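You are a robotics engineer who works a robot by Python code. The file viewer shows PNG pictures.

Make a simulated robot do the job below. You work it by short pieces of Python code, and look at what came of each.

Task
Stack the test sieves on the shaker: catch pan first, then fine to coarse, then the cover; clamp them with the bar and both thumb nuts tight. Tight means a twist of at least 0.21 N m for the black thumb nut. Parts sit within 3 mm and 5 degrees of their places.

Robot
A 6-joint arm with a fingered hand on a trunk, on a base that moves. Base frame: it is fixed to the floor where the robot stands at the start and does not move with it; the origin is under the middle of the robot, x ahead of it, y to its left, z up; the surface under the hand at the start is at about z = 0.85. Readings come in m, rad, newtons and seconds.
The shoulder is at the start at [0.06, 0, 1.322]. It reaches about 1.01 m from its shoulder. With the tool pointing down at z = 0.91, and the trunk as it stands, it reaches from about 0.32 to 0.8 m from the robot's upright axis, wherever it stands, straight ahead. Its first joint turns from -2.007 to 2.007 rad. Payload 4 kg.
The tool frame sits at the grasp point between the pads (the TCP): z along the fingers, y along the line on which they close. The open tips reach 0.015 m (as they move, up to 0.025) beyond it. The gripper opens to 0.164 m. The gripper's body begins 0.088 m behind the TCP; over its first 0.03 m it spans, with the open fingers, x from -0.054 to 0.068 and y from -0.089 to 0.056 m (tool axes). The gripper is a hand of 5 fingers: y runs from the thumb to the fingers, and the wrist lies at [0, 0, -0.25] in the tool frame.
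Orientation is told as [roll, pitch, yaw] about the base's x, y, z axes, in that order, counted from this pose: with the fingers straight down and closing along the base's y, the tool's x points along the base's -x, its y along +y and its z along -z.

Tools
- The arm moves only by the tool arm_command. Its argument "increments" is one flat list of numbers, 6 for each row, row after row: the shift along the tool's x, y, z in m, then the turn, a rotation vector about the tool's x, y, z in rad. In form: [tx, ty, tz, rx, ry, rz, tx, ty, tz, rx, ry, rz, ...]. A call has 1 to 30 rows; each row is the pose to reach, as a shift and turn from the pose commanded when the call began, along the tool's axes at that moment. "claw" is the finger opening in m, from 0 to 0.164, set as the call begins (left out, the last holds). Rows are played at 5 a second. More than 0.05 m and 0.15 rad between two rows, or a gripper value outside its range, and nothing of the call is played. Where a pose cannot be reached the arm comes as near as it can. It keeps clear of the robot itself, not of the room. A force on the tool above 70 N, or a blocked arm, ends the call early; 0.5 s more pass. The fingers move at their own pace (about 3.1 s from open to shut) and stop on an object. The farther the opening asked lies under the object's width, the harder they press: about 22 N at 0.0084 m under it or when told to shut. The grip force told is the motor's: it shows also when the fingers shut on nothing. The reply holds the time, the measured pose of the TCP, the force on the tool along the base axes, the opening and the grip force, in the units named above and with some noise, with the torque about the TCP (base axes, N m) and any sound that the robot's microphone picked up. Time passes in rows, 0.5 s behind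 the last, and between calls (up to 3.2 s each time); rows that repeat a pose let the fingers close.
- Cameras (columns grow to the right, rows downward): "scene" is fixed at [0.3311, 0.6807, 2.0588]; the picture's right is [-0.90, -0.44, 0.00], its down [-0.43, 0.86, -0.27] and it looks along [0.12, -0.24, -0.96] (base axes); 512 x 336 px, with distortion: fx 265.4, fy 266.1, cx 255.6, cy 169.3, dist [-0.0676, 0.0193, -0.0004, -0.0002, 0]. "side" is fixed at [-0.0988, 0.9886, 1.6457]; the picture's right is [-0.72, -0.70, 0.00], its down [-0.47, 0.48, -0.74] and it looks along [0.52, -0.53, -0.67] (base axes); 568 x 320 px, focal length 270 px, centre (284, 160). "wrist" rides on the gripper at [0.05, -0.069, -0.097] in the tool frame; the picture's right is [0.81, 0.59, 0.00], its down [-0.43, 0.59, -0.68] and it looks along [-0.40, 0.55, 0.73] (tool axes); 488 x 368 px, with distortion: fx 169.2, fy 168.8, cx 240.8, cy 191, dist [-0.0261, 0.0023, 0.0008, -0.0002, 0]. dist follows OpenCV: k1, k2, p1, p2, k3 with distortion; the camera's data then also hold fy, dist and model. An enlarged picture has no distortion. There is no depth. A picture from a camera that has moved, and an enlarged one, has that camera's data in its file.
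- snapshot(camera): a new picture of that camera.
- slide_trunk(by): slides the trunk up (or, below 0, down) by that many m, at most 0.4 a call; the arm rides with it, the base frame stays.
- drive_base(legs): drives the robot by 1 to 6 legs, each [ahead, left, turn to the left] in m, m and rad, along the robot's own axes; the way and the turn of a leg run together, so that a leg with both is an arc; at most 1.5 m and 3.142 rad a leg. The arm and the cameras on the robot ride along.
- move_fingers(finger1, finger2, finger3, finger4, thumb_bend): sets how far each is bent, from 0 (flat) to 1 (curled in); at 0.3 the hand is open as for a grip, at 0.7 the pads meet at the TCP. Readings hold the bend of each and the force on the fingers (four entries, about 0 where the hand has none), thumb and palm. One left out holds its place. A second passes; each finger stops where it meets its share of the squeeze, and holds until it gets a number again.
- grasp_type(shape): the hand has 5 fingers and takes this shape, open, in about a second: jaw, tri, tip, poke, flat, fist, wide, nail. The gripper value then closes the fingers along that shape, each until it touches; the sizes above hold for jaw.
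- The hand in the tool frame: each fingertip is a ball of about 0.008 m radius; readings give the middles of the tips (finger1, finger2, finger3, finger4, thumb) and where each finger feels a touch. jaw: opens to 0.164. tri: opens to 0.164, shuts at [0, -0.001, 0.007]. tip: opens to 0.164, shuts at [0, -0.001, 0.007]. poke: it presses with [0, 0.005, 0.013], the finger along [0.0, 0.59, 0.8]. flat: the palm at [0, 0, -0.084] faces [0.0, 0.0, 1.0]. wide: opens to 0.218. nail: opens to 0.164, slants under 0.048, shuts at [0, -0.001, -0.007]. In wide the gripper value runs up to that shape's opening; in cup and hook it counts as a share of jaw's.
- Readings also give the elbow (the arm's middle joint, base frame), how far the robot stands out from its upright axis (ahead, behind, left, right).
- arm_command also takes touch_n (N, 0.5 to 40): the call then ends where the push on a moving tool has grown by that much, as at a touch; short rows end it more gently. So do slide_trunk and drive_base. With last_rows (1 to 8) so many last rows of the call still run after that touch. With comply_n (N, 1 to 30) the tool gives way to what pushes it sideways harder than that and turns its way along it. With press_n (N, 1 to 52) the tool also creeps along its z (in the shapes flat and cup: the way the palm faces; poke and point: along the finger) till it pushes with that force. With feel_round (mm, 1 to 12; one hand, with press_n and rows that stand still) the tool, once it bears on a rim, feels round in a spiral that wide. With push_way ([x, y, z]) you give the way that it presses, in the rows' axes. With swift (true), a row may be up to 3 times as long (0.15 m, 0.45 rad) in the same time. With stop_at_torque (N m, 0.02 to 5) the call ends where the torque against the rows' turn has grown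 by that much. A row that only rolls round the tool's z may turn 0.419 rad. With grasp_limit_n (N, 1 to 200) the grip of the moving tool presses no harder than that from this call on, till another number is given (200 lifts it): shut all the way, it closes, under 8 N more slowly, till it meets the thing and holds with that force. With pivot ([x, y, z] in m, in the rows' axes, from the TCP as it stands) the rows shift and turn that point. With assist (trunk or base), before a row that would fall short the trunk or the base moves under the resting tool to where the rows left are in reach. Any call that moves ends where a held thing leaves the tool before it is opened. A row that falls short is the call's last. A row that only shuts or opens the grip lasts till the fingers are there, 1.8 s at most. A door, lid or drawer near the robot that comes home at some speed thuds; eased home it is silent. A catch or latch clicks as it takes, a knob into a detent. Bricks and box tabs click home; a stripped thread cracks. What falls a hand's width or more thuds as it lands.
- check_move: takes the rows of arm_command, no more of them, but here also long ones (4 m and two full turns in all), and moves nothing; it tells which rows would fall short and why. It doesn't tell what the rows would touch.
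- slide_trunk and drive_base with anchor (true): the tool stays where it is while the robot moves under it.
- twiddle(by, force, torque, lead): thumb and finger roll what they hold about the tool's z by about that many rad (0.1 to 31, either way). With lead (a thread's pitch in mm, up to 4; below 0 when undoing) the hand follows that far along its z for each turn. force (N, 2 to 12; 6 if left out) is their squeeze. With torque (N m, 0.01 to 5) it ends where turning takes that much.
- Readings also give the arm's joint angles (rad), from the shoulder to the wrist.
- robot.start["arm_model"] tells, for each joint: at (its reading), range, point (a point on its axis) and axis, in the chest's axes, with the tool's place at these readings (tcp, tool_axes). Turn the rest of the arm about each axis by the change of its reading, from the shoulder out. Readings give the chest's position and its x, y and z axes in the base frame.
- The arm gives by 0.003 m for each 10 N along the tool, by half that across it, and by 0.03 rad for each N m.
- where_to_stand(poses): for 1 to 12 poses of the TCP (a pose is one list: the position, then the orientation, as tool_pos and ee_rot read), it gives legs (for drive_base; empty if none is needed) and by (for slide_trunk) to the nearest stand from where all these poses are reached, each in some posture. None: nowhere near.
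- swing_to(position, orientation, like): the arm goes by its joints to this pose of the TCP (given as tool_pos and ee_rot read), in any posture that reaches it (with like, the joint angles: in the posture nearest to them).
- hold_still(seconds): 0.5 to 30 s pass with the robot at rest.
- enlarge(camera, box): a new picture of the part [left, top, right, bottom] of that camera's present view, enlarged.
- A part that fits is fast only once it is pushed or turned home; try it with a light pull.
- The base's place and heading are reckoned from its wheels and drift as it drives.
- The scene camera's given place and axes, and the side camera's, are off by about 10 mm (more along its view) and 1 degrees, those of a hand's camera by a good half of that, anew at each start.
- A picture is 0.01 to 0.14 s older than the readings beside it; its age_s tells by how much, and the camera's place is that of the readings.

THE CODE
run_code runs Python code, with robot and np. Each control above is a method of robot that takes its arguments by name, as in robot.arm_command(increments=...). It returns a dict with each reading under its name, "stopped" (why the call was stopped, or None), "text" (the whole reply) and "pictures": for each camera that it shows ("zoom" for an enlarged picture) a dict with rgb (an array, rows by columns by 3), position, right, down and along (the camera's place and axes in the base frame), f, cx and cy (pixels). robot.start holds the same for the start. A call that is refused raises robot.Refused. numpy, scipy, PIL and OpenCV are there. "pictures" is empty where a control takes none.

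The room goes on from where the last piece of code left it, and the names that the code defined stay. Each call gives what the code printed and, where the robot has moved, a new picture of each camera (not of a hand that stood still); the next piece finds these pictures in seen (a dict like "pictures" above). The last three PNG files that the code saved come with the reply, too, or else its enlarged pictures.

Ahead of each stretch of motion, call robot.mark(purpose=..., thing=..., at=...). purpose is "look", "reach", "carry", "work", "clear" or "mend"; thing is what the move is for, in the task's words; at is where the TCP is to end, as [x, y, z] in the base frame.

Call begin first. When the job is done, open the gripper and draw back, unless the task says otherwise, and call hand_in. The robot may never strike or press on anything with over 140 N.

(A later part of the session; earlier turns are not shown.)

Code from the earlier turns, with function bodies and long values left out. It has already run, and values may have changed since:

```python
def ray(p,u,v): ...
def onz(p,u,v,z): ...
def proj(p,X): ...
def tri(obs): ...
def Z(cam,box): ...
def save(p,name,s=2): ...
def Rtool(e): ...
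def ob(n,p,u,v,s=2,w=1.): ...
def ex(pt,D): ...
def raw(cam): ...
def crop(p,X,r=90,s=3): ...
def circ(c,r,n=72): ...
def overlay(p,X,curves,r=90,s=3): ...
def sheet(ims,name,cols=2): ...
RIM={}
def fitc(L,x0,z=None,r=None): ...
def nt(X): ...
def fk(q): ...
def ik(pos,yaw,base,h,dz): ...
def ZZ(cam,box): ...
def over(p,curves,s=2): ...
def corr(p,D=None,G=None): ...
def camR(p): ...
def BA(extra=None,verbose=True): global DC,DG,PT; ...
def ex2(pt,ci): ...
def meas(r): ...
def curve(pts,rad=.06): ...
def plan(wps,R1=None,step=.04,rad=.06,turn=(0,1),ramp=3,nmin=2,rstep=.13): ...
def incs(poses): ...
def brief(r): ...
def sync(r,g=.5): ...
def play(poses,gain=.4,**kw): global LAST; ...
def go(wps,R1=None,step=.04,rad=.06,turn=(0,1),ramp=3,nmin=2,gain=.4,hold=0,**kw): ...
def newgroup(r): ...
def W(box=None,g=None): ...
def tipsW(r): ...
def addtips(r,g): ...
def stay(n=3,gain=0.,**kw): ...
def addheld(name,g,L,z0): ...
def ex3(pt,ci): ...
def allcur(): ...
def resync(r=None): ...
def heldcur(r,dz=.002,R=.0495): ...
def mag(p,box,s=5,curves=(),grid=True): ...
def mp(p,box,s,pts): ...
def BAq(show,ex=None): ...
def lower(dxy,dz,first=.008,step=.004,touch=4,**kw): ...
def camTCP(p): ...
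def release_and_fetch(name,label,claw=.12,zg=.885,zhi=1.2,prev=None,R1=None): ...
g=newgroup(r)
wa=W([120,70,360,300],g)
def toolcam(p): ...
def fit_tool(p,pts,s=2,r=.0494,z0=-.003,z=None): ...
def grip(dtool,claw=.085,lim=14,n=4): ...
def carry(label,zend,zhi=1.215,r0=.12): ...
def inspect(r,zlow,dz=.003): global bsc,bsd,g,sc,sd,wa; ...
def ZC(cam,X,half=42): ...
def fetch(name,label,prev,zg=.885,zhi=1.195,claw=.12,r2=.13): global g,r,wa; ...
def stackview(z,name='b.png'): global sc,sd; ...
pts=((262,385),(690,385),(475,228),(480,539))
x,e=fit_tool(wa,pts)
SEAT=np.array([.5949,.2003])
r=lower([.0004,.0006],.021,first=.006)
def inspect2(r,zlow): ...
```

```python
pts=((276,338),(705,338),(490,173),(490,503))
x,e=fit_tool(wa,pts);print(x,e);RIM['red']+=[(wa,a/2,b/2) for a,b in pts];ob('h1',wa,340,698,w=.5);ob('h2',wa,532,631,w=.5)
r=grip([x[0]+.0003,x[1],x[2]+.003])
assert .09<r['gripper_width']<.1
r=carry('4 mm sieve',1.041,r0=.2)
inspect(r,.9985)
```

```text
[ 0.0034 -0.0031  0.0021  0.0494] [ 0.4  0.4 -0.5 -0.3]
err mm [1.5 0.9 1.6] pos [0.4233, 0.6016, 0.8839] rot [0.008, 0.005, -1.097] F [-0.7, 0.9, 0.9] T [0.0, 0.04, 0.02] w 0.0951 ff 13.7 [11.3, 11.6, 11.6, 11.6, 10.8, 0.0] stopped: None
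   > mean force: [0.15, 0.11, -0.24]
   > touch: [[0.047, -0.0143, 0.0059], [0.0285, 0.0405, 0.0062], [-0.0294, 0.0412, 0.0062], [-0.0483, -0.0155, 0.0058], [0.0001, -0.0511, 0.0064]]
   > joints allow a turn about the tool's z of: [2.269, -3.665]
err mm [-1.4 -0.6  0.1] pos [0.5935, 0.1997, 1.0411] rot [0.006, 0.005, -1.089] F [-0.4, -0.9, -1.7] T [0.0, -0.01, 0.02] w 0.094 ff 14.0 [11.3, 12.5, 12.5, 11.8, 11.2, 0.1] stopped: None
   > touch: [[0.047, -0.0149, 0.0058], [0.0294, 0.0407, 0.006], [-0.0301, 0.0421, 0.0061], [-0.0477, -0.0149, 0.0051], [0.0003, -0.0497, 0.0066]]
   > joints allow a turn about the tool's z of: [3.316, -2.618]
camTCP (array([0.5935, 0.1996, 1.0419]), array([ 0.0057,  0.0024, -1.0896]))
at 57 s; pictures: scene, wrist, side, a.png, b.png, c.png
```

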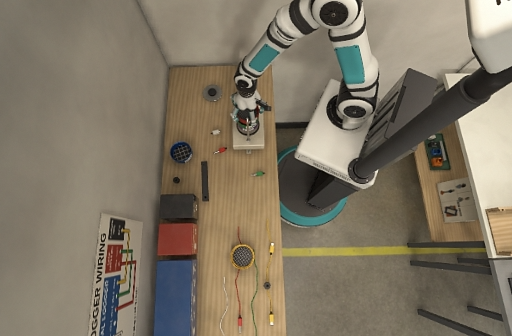

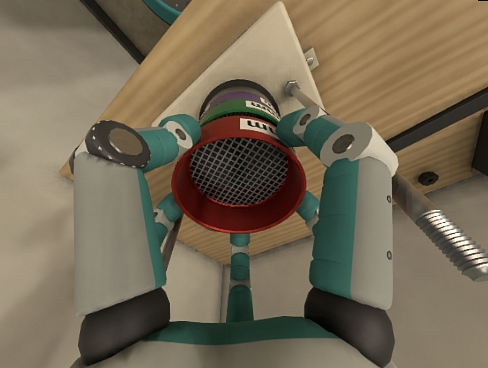

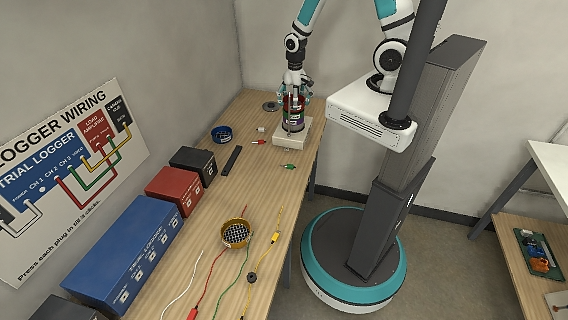

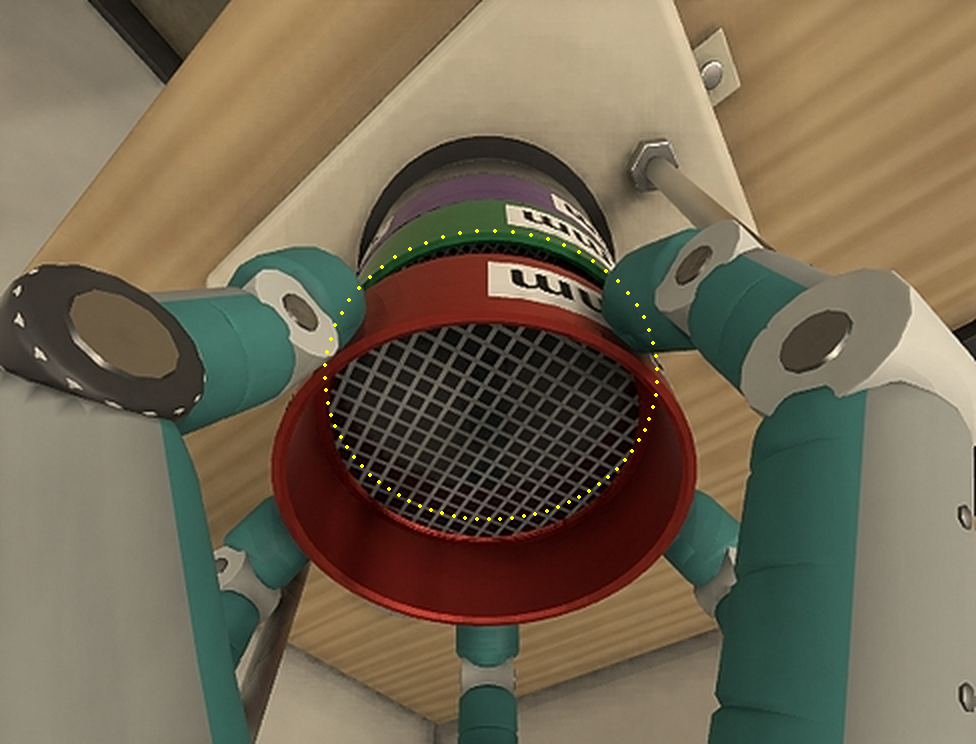

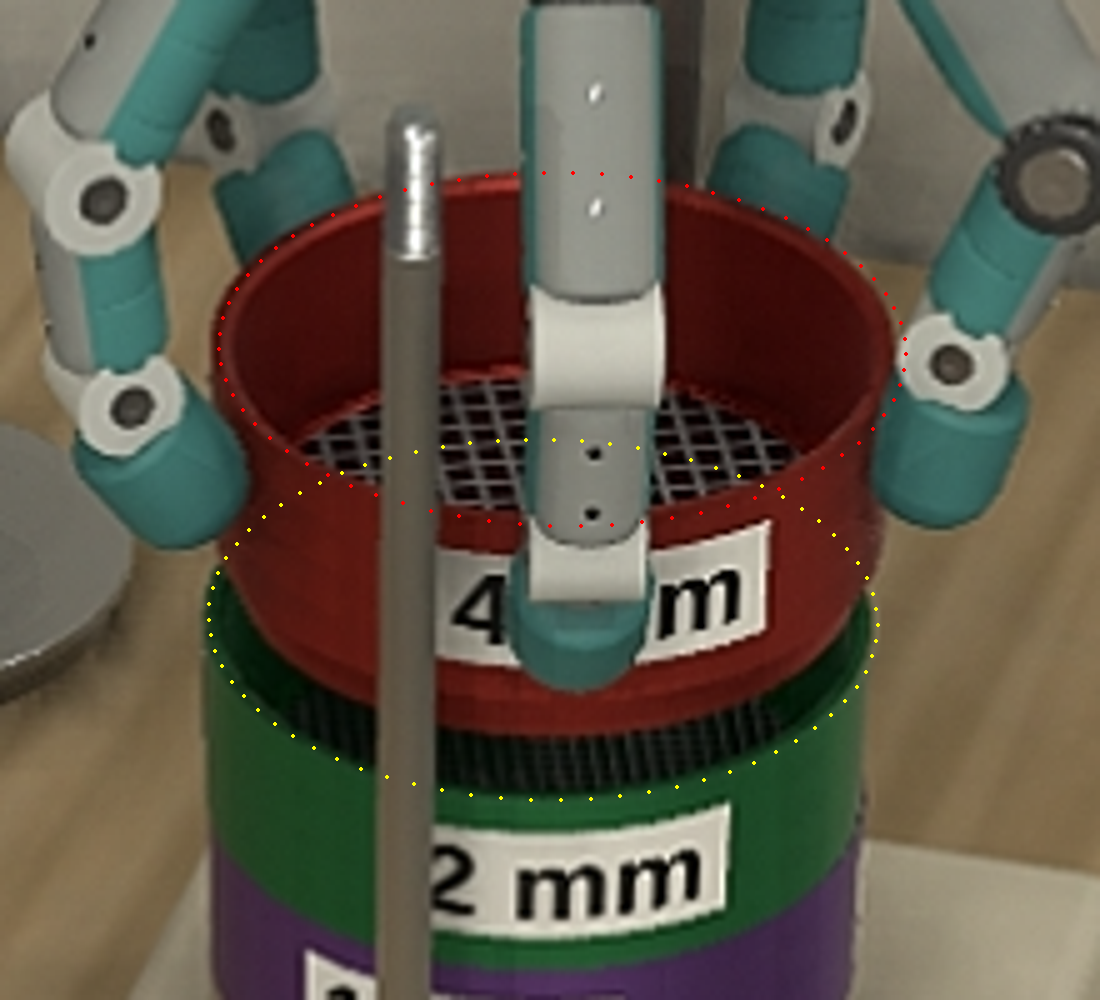

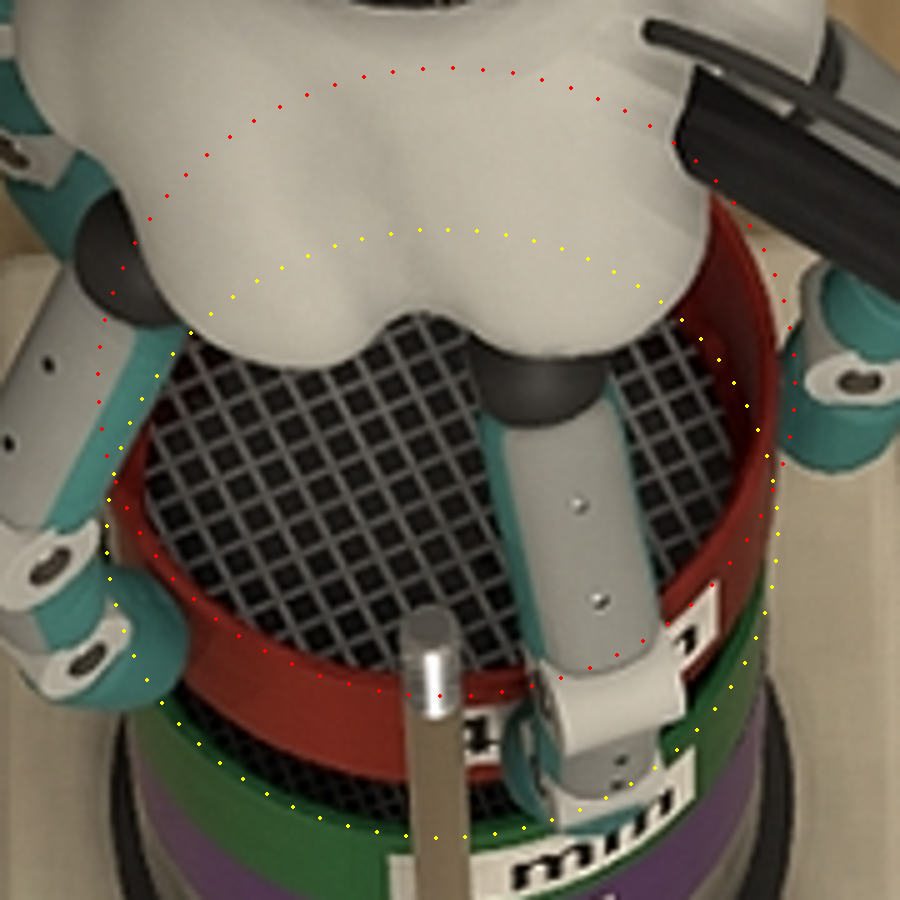

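```python
wB=W([388,190,488,300],g);over(wB,allcur()).save('a.png');gB=g
r=lower([.0004,.0003],.022,first=.007)
inspect2(r,.9985)
```

```text
err mm [ 1.5 -0.1  7.5] pos [0.5962, 0.2003, 1.0265] rot [0.007, 0.002, -1.089] F [0.4, -0.4, 0.7] T [0.01, -0.05, 0.0] w 0.094 ff 14.2 [11.6, 12.8, 12.6, 12.3, 10.8, 0.0] stopped: stopped in row 6: the force on the tool changed by as much as was asked; the commanded pose now lies on the row's line, as far along as the tool got
   > touch: [[0.0473, -0.0148, 0.0057], [0.0295, 0.0413, 0.0062], [-0.0302, 0.0418, 0.006], [-0.0481, -0.0151, 0.0065], [0.0007, -0.0503, 0.0057]]
   > joints allow a turn about the tool's z of: [3.316, -2.618]
   > stopped in row 6: the force on the tool changed by as much as was asked; the commanded pose now lies on the row's line, as far along as the tool got
at 59 s; pictures: scene, wrist, side, a.png, b.png
```

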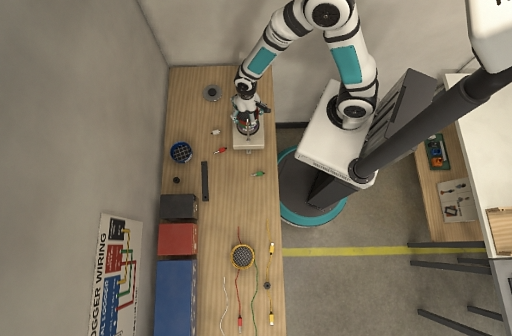

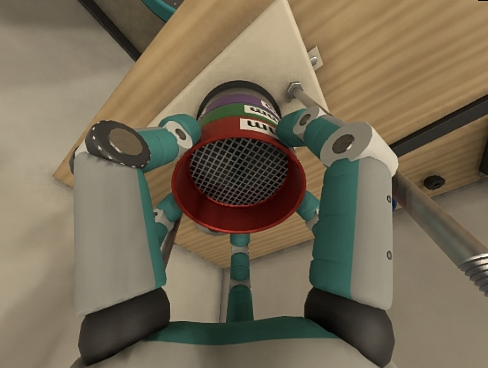

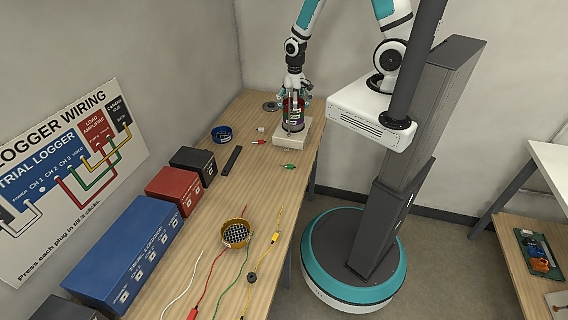

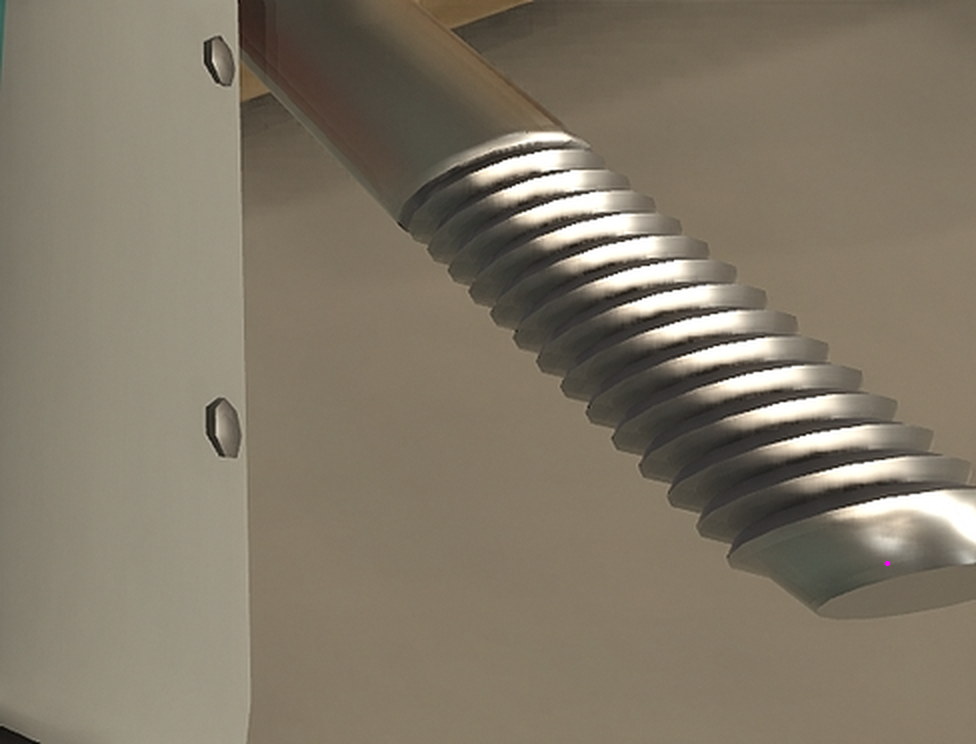

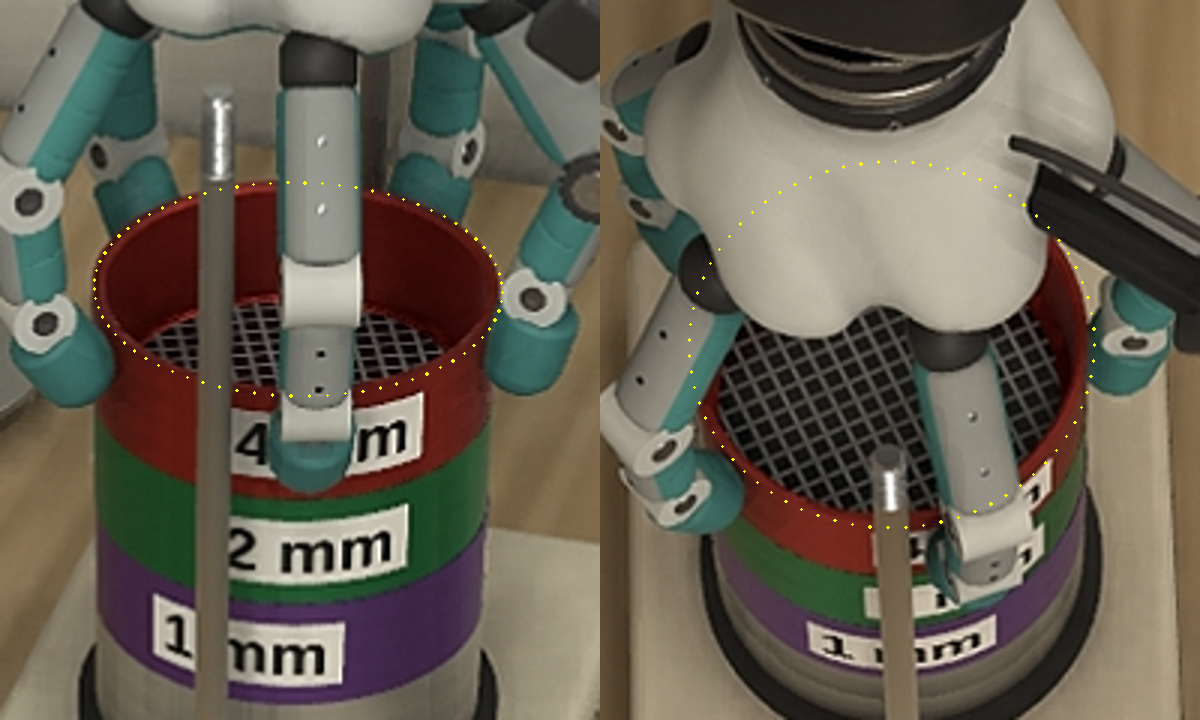

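```python
fetch('yellow','8 mm sieve','4 mm sieve',zg=.885,r2=.22);stackview(1.0285)
```

```text
err mm [-0.1  0.  -0.1] pos [0.5961, 0.2003, 1.0264] rot [0.005, 0.004, -1.089] F [-0.4, 0.7, -0.3] T [0.02, 0.0, 0.0] w 0.1175 ff 0.0 [0.0, 0.0, 0.0, 0.1, 0.1, 0.0] stopped: None
   > mean force: [-0.06, -0.02, 0.52]
   > joints allow a turn about the tool's z of: [3.316, -2.618]
err mm [-0.3  1.7  0.5] pos [0.3563, 0.7462, 0.8855] rot [-0.004, 0.003, -1.091] F [-0.5, 0.4, 0.0] T [-0.02, -0.02, -0.01] w 0.1175 ff 0.1 [0.1, 0.1, 0.0, 0.0, 0.0, 0.0] stopped: None
   > joints allow a turn about the tool's z of: [2.094, -3.84]
(array([0.3568, 0.7461, 0.8843]), array([-0.0032,  0.0028, -1.088 ]))
at 67 s; pictures: scene, wrist, side, a.png, b.png
```

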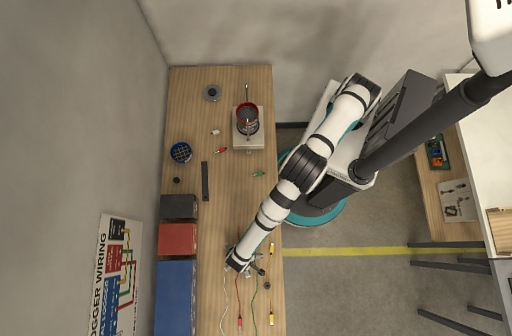

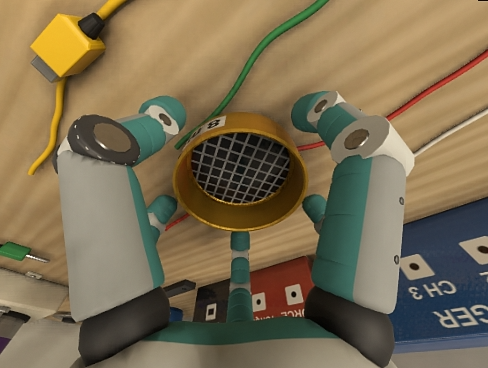

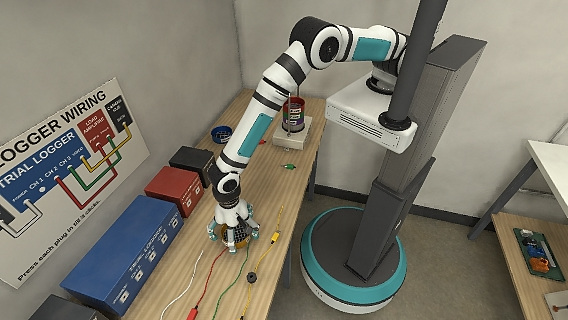

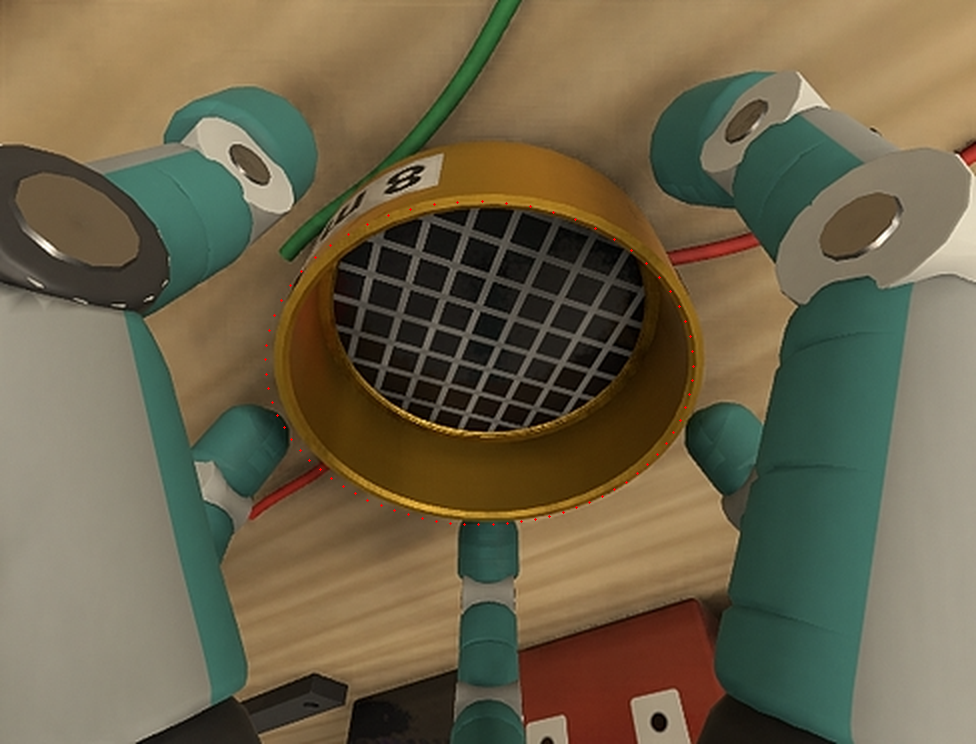

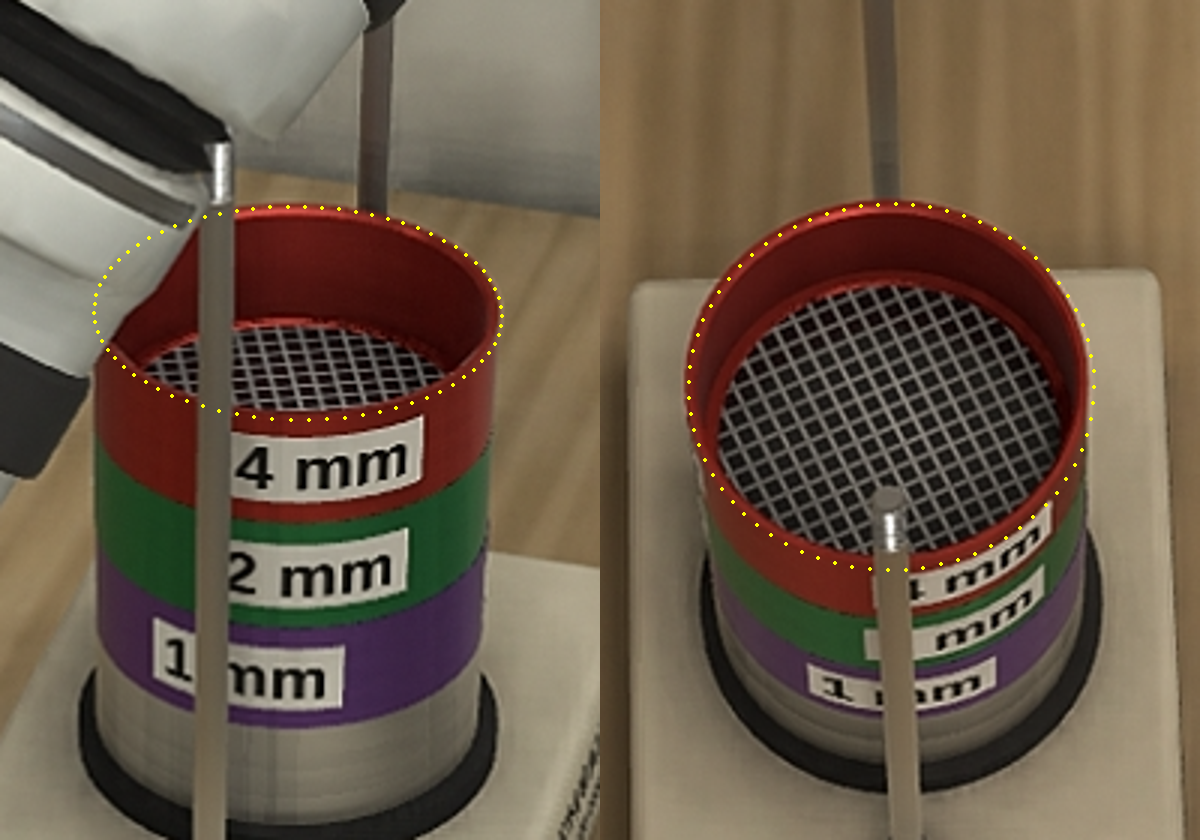

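```python
pts=((274,355),(704,355),(490,193),(490,522))
x,e=fit_tool(wa,pts);print(x,e);RIM['yellow']+=[(wa,a/2,b/2) for a,b in pts]
r=grip([x[0]+.0003,x[1],x[2]+.003])
assert .09<r['gripper_width']<.1
r=carry('8 mm sieve',1.071,r0=.22)
inspect(r,1.0285)
```

```text
[ 0.0017 -0.0013 -0.0026  0.0494] [-0.2 -0.2  0.2  0.1]
err mm [ 0.4 -0.1 -0.1] pos [0.3548, 0.7462, 0.8847] rot [-0.004, 0.003, -1.091] F [-0.2, 0.3, 0.0] T [0.0, 0.0, 0.0] w 0.0947 ff 13.8 [12.0, 11.8, 12.1, 11.4, 11.7, 0.0] stopped: None
   > mean force: [0.24, 0.06, 0.31]
   > touch: [[0.0484, -0.016, 0.0057], [0.0298, 0.041, 0.0065], [-0.03, 0.0398, 0.0053], [-0.047, -0.0159, 0.0071], [0.0012, -0.0501, 0.0063]]
   > joints allow a turn about the tool's z of: [2.094, -3.84]
err mm [-2.4  1.7  1. ] pos [0.5925, 0.202, 1.072] rot [-0.006, 0.004, -1.088] F [0.2, -0.5, -0.8] T [0.01, -0.01, 0.0] w 0.0943 ff 13.9 [13.4, 11.7, 12.2, 12.0, 11.6, 0.0] stopped: None
   > touch: [[0.049, -0.0164, 0.0062], [0.0313, 0.0413, 0.0056], [-0.0299, 0.0407, 0.0059], [-0.0472, -0.0157, 0.0061], [0.001, -0.0504, 0.0059]]
   > joints allow a turn about the tool's z of: [3.316, -2.618]
camTCP (array([0.5936, 0.202 , 1.0709]), array([-0.0062,  0.005 , -1.0868]))
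at 73 s; pictures: scene, wrist, side, a.png, b.png, c.png
```

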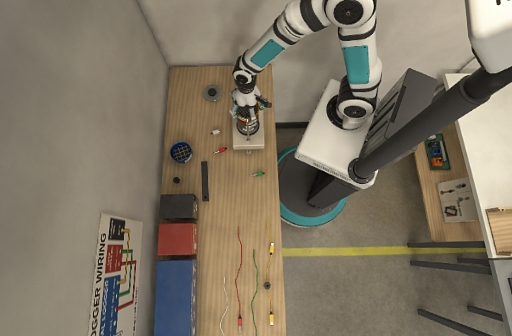

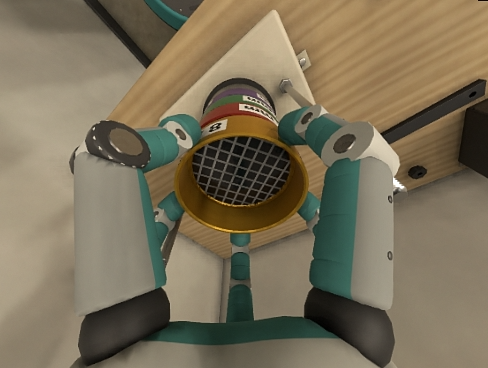

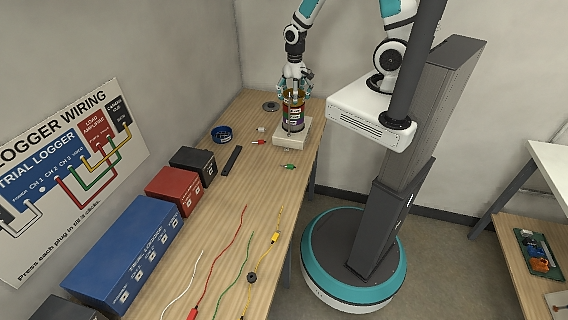

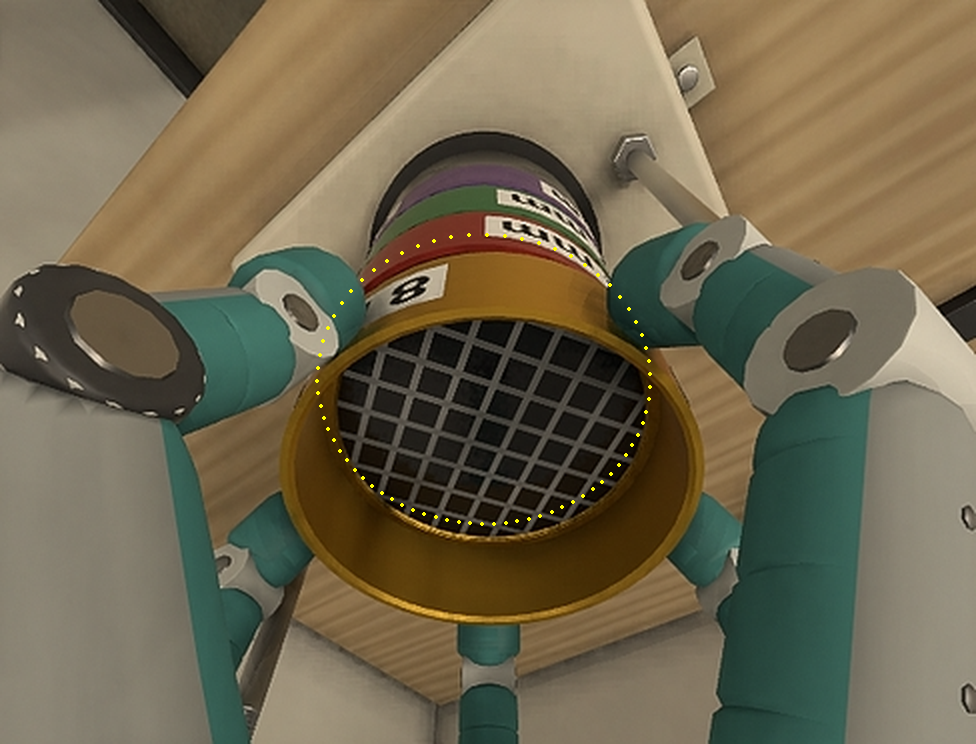

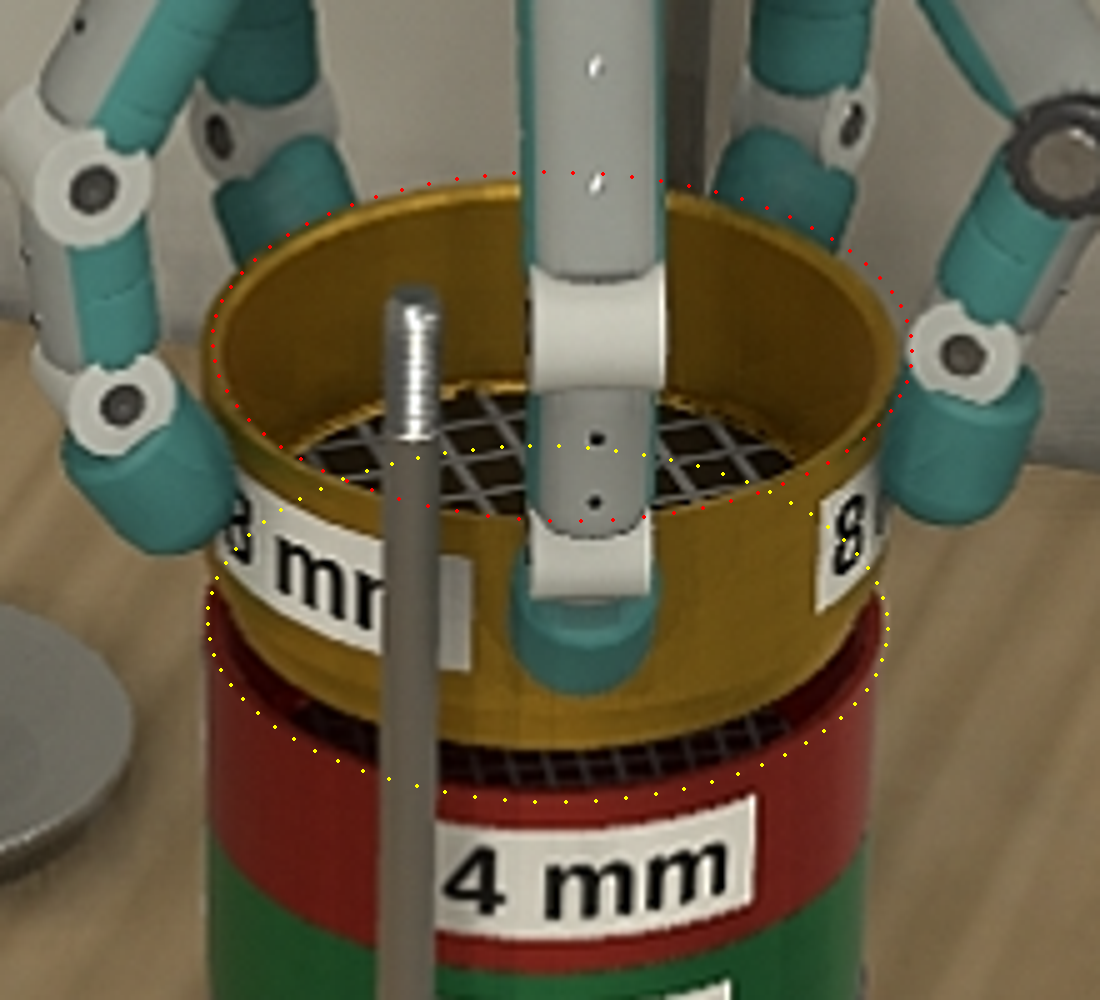

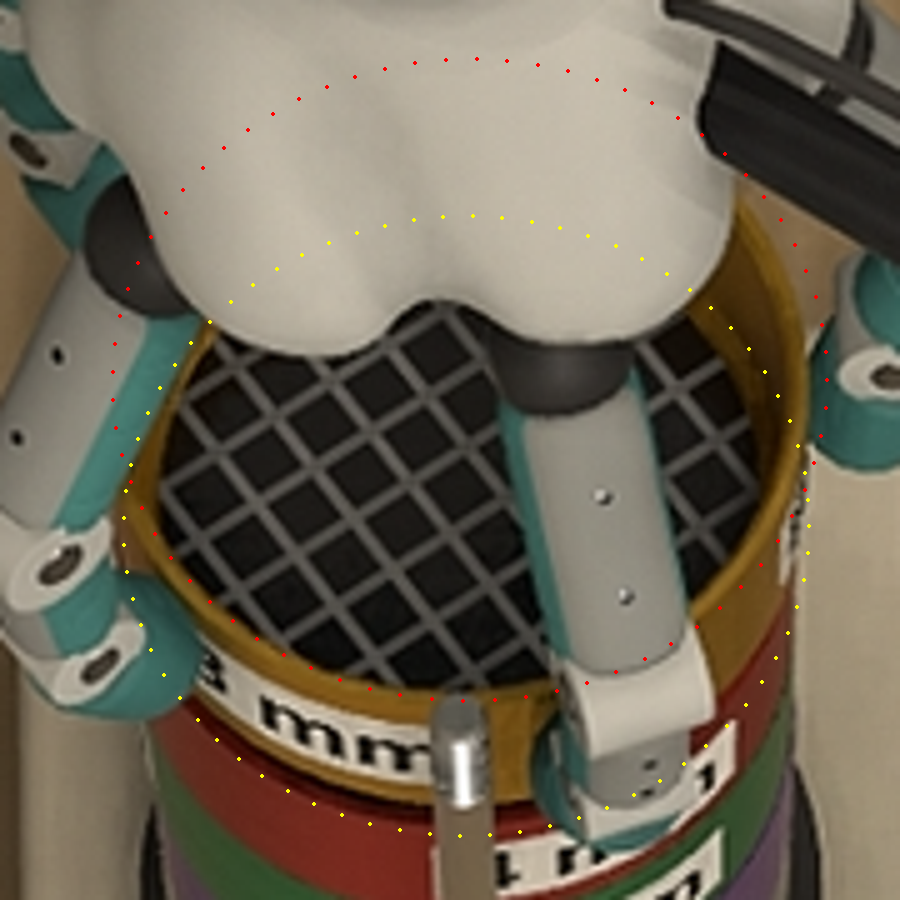

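```python
r=lower([.0012,-.002],.022,first=.005)
inspect2(r,1.0285)
```

```text
err mm [ 1.9 -1.1  6.5] pos [0.597, 0.1979, 1.0559] rot [-0.005, 0.005, -1.093] F [0.0, 0.3, -0.3] T [0.01, 0.05, 0.0] w 0.0943 ff 14.0 [13.4, 11.9, 11.7, 12.5, 11.9, 0.0] stopped: stopped in row 7: the force on the tool changed by as much as was asked; the commanded pose now lies on the row's line, as far along as the tool got
   > touch: [[0.0485, -0.0171, 0.0064], [0.0313, 0.0411, 0.0067], [-0.0294, 0.0409, 0.0059], [-0.0466, -0.0157, 0.0066], [0.0011, -0.0495, 0.0062]]
   > joints allow a turn about the tool's z of: [3.316, -2.618]
   > stopped in row 7: the force on the tool changed by as much as was asked; the commanded pose now lies on the row's line, as far along as the tool got
at 75 s; pictures: scene, wrist, side, b.png
```

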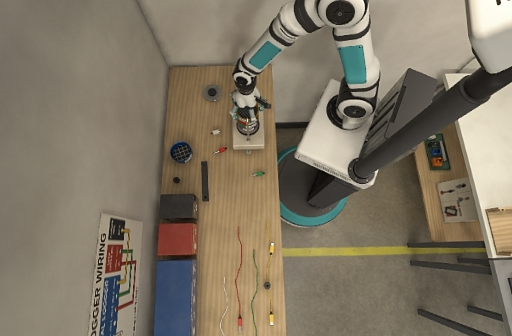

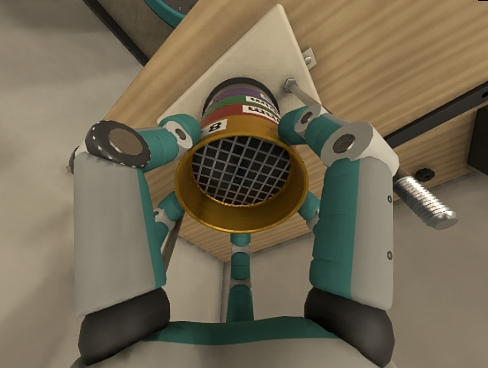

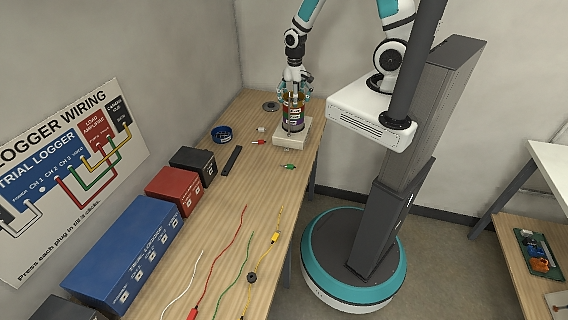

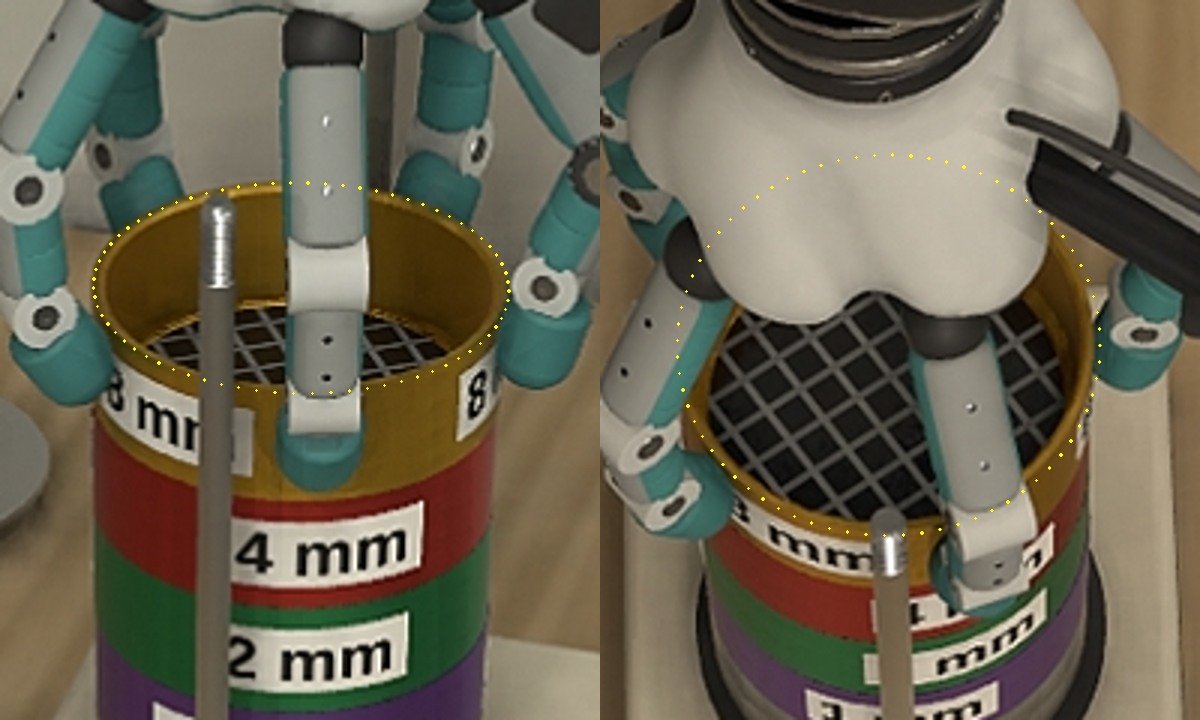

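```python
gB2=newgroup(r);wB2=W([380,160,480,240],gB2);over(wB2,allcur()).save('c.png')
fetch('blue','16 mm sieve','8 mm sieve',zg=.886,r2=.16);stackview(1.0585)
```

```text
err mm [-2.3  1.3 -0.2] pos [0.5947, 0.1992, 1.0557] rot [-0.005, 0.004, -1.093] F [0.5, -0.6, -0.7] T [-0.02, -0.03, 0.0] w 0.1196 ff 0.1 [0.0, 0.0, 0.0, 0.1, 0.1, 0.0] stopped: None
   > mean force: [-0.05, 0.15, -0.02]
   > joints allow a turn about the tool's z of: [3.316, -2.618]
err mm [-1.5 -0.3  3.1] pos [0.8225, 0.4515, 0.8891] rot [0.001, -0.002, -1.091] F [0.5, 0.4, -0.6] T [-0.03, -0.01, -0.04] w 0.1196 ff 0.1 [0.0, 0.0, 0.0, 0.1, 0.1, 0.0] stopped: None
   > joints allow a turn about the tool's z of: [2.967, -2.967]
(array([0.8226, 0.4516, 0.887 ]), array([ 0.0011, -0.0021, -1.0903]))
at 81 s; pictures: scene, wrist, side, c.png, a.png, b.png
```

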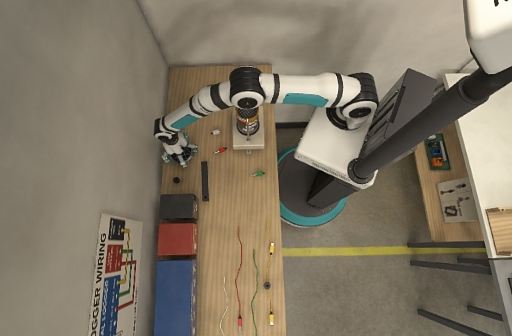

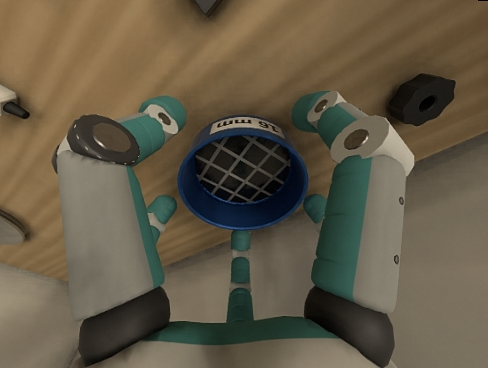

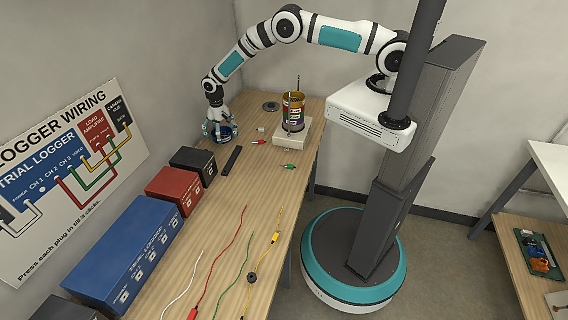

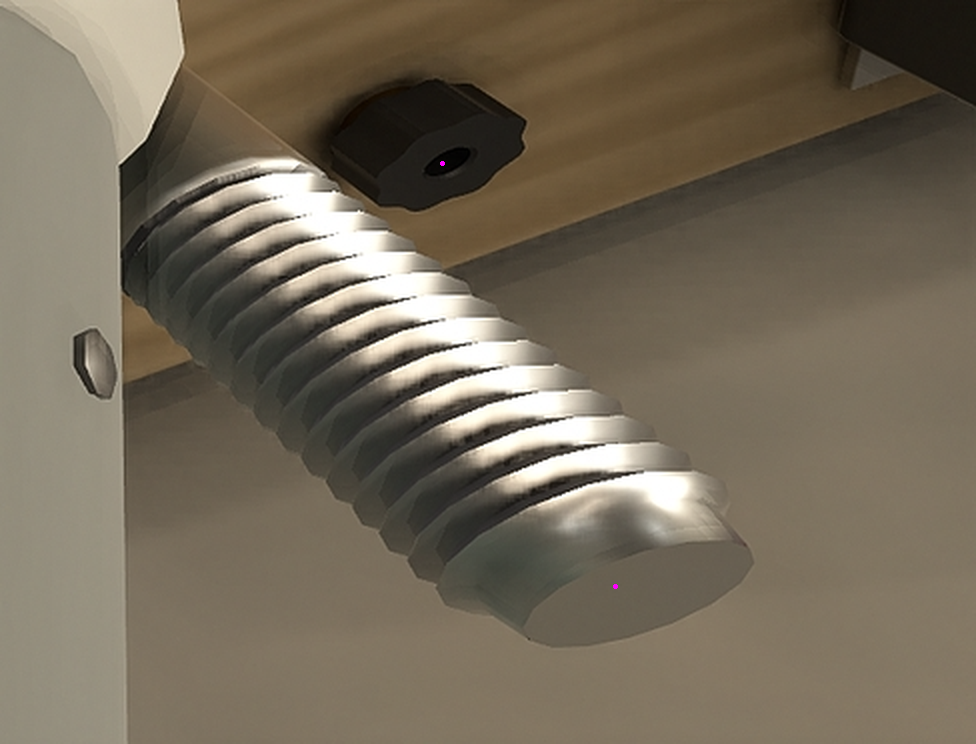

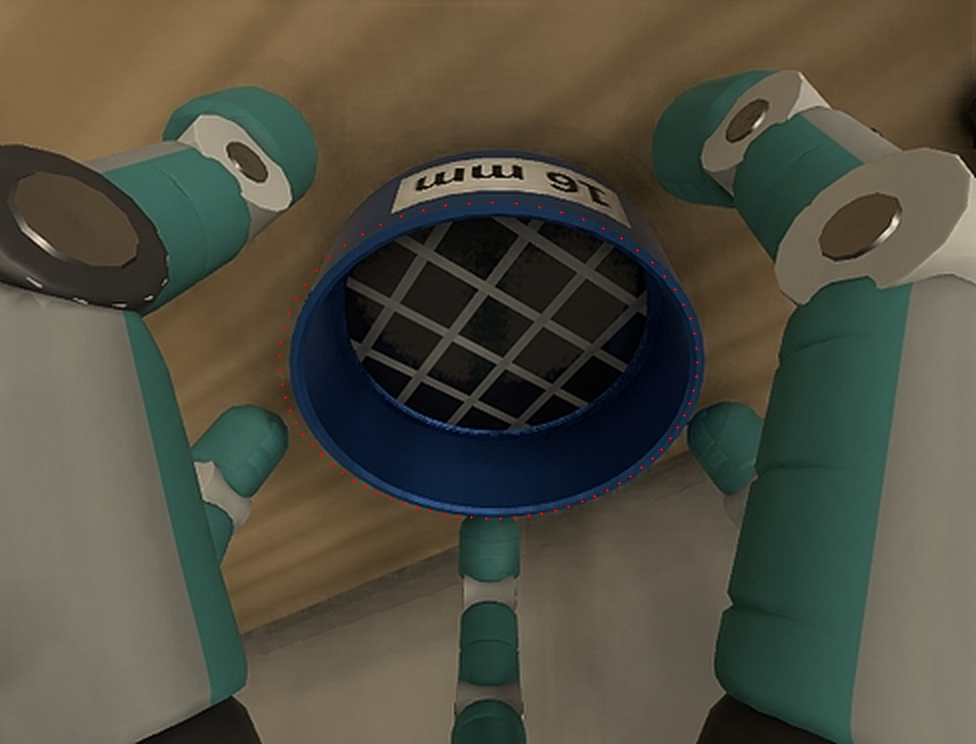

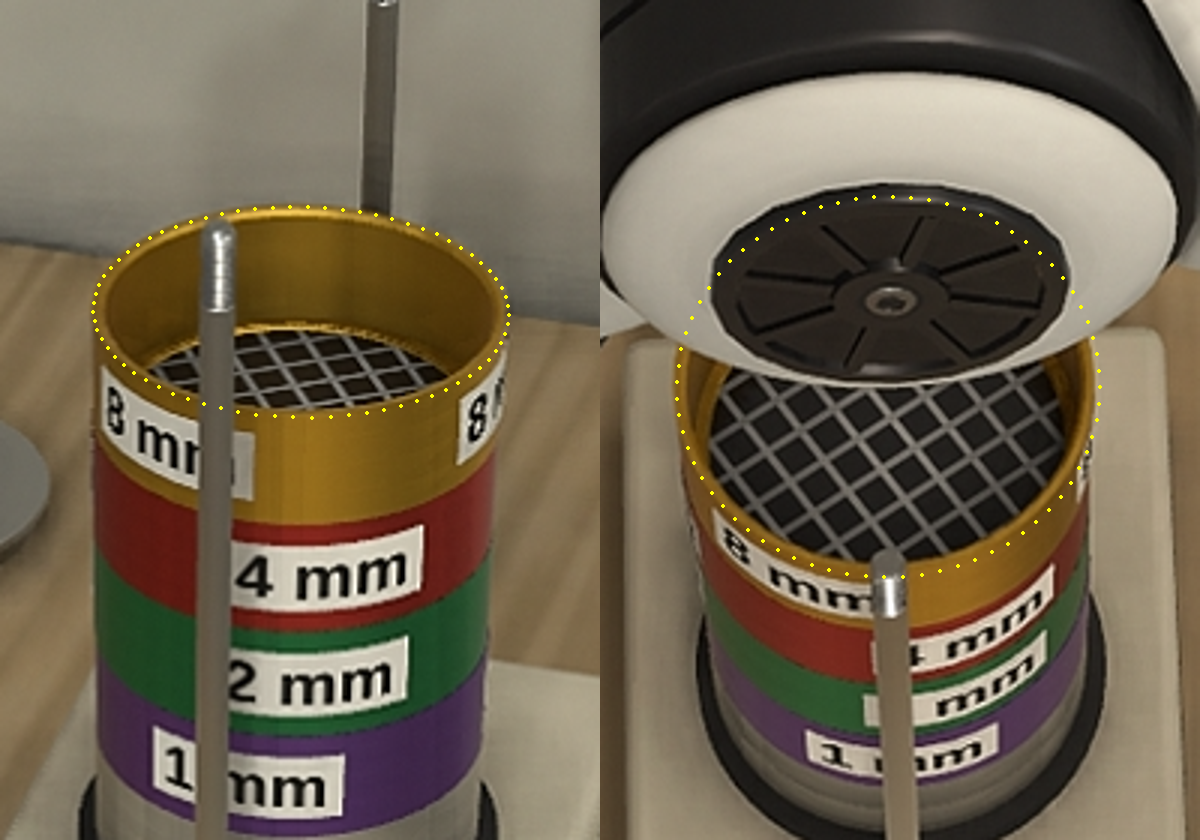

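```python
wN=W([370,55,470,135],g);wNimg=over(wN,allcur())
pts=((290,362),(705,358),(497,208),(495,517))
x,e=fit_tool(wa,pts);print(x,e);RIM['blue']+=[(wa,a/2,b/2) for a,b in pts]
ob('Btop',wB2,637,595,w=.25);ob('nut1',wB2,451,161,w=.5)
r=grip([x[0]+.0003,x[1],x[2]+.003])
assert .09<r['gripper_width']<.1
r=carry('16 mm sieve',1.101,r0=.16)
inspect(r,1.0585);wNimg.save('a.png')
```

```text
[0.001  0.0029 0.0016 0.0494] [ 0.3  0.3 -0.4 -0.2]
err mm [0.5 1.  0.9] pos [0.8259, 0.4551, 0.8836] rot [0.001, -0.002, -1.091] F [-0.1, -0.6, -0.5] T [0.0, 0.02, 0.02] w 0.0951 ff 14.2 [12.1, 12.1, 12.4, 12.4, 11.8, 0.0] stopped: None
   > mean force: [-0.28, -0.03, -0.1]
   > touch: [[0.0479, -0.016, 0.006], [0.0293, 0.0416, 0.0057], [-0.0304, 0.0401, 0.0063], [-0.0473, -0.0159, 0.0053], [0.0008, -0.0508, 0.006]]
   > joints allow a turn about the tool's z of: [2.967, -2.967]
err mm [-3.1  0.8 -0.7] pos [0.5918, 0.2011, 1.1003] rot [0.001, -0.002, -1.091] F [-0.5, -0.9, -1.2] T [-0.03, -0.01, 0.02] w 0.0943 ff 14.4 [11.7, 13.1, 13.6, 13.5, 11.0, 0.0] stopped: None
   > touch: [[0.0472, -0.0151, 0.0052], [0.0292, 0.041, 0.006], [-0.0312, 0.0413, 0.0062], [-0.0487, -0.0153, 0.0058], [-0.0004, -0.0503, 0.0053]]
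   > joints allow a turn about the tool's z of: [3.316, -2.618]
camTCP (array([0.593 , 0.2011, 1.0987]), array([ 0.0008, -0.0036, -1.0884]))
at 88 s; pictures: scene, wrist, side, b.png, c.png, a.png
```

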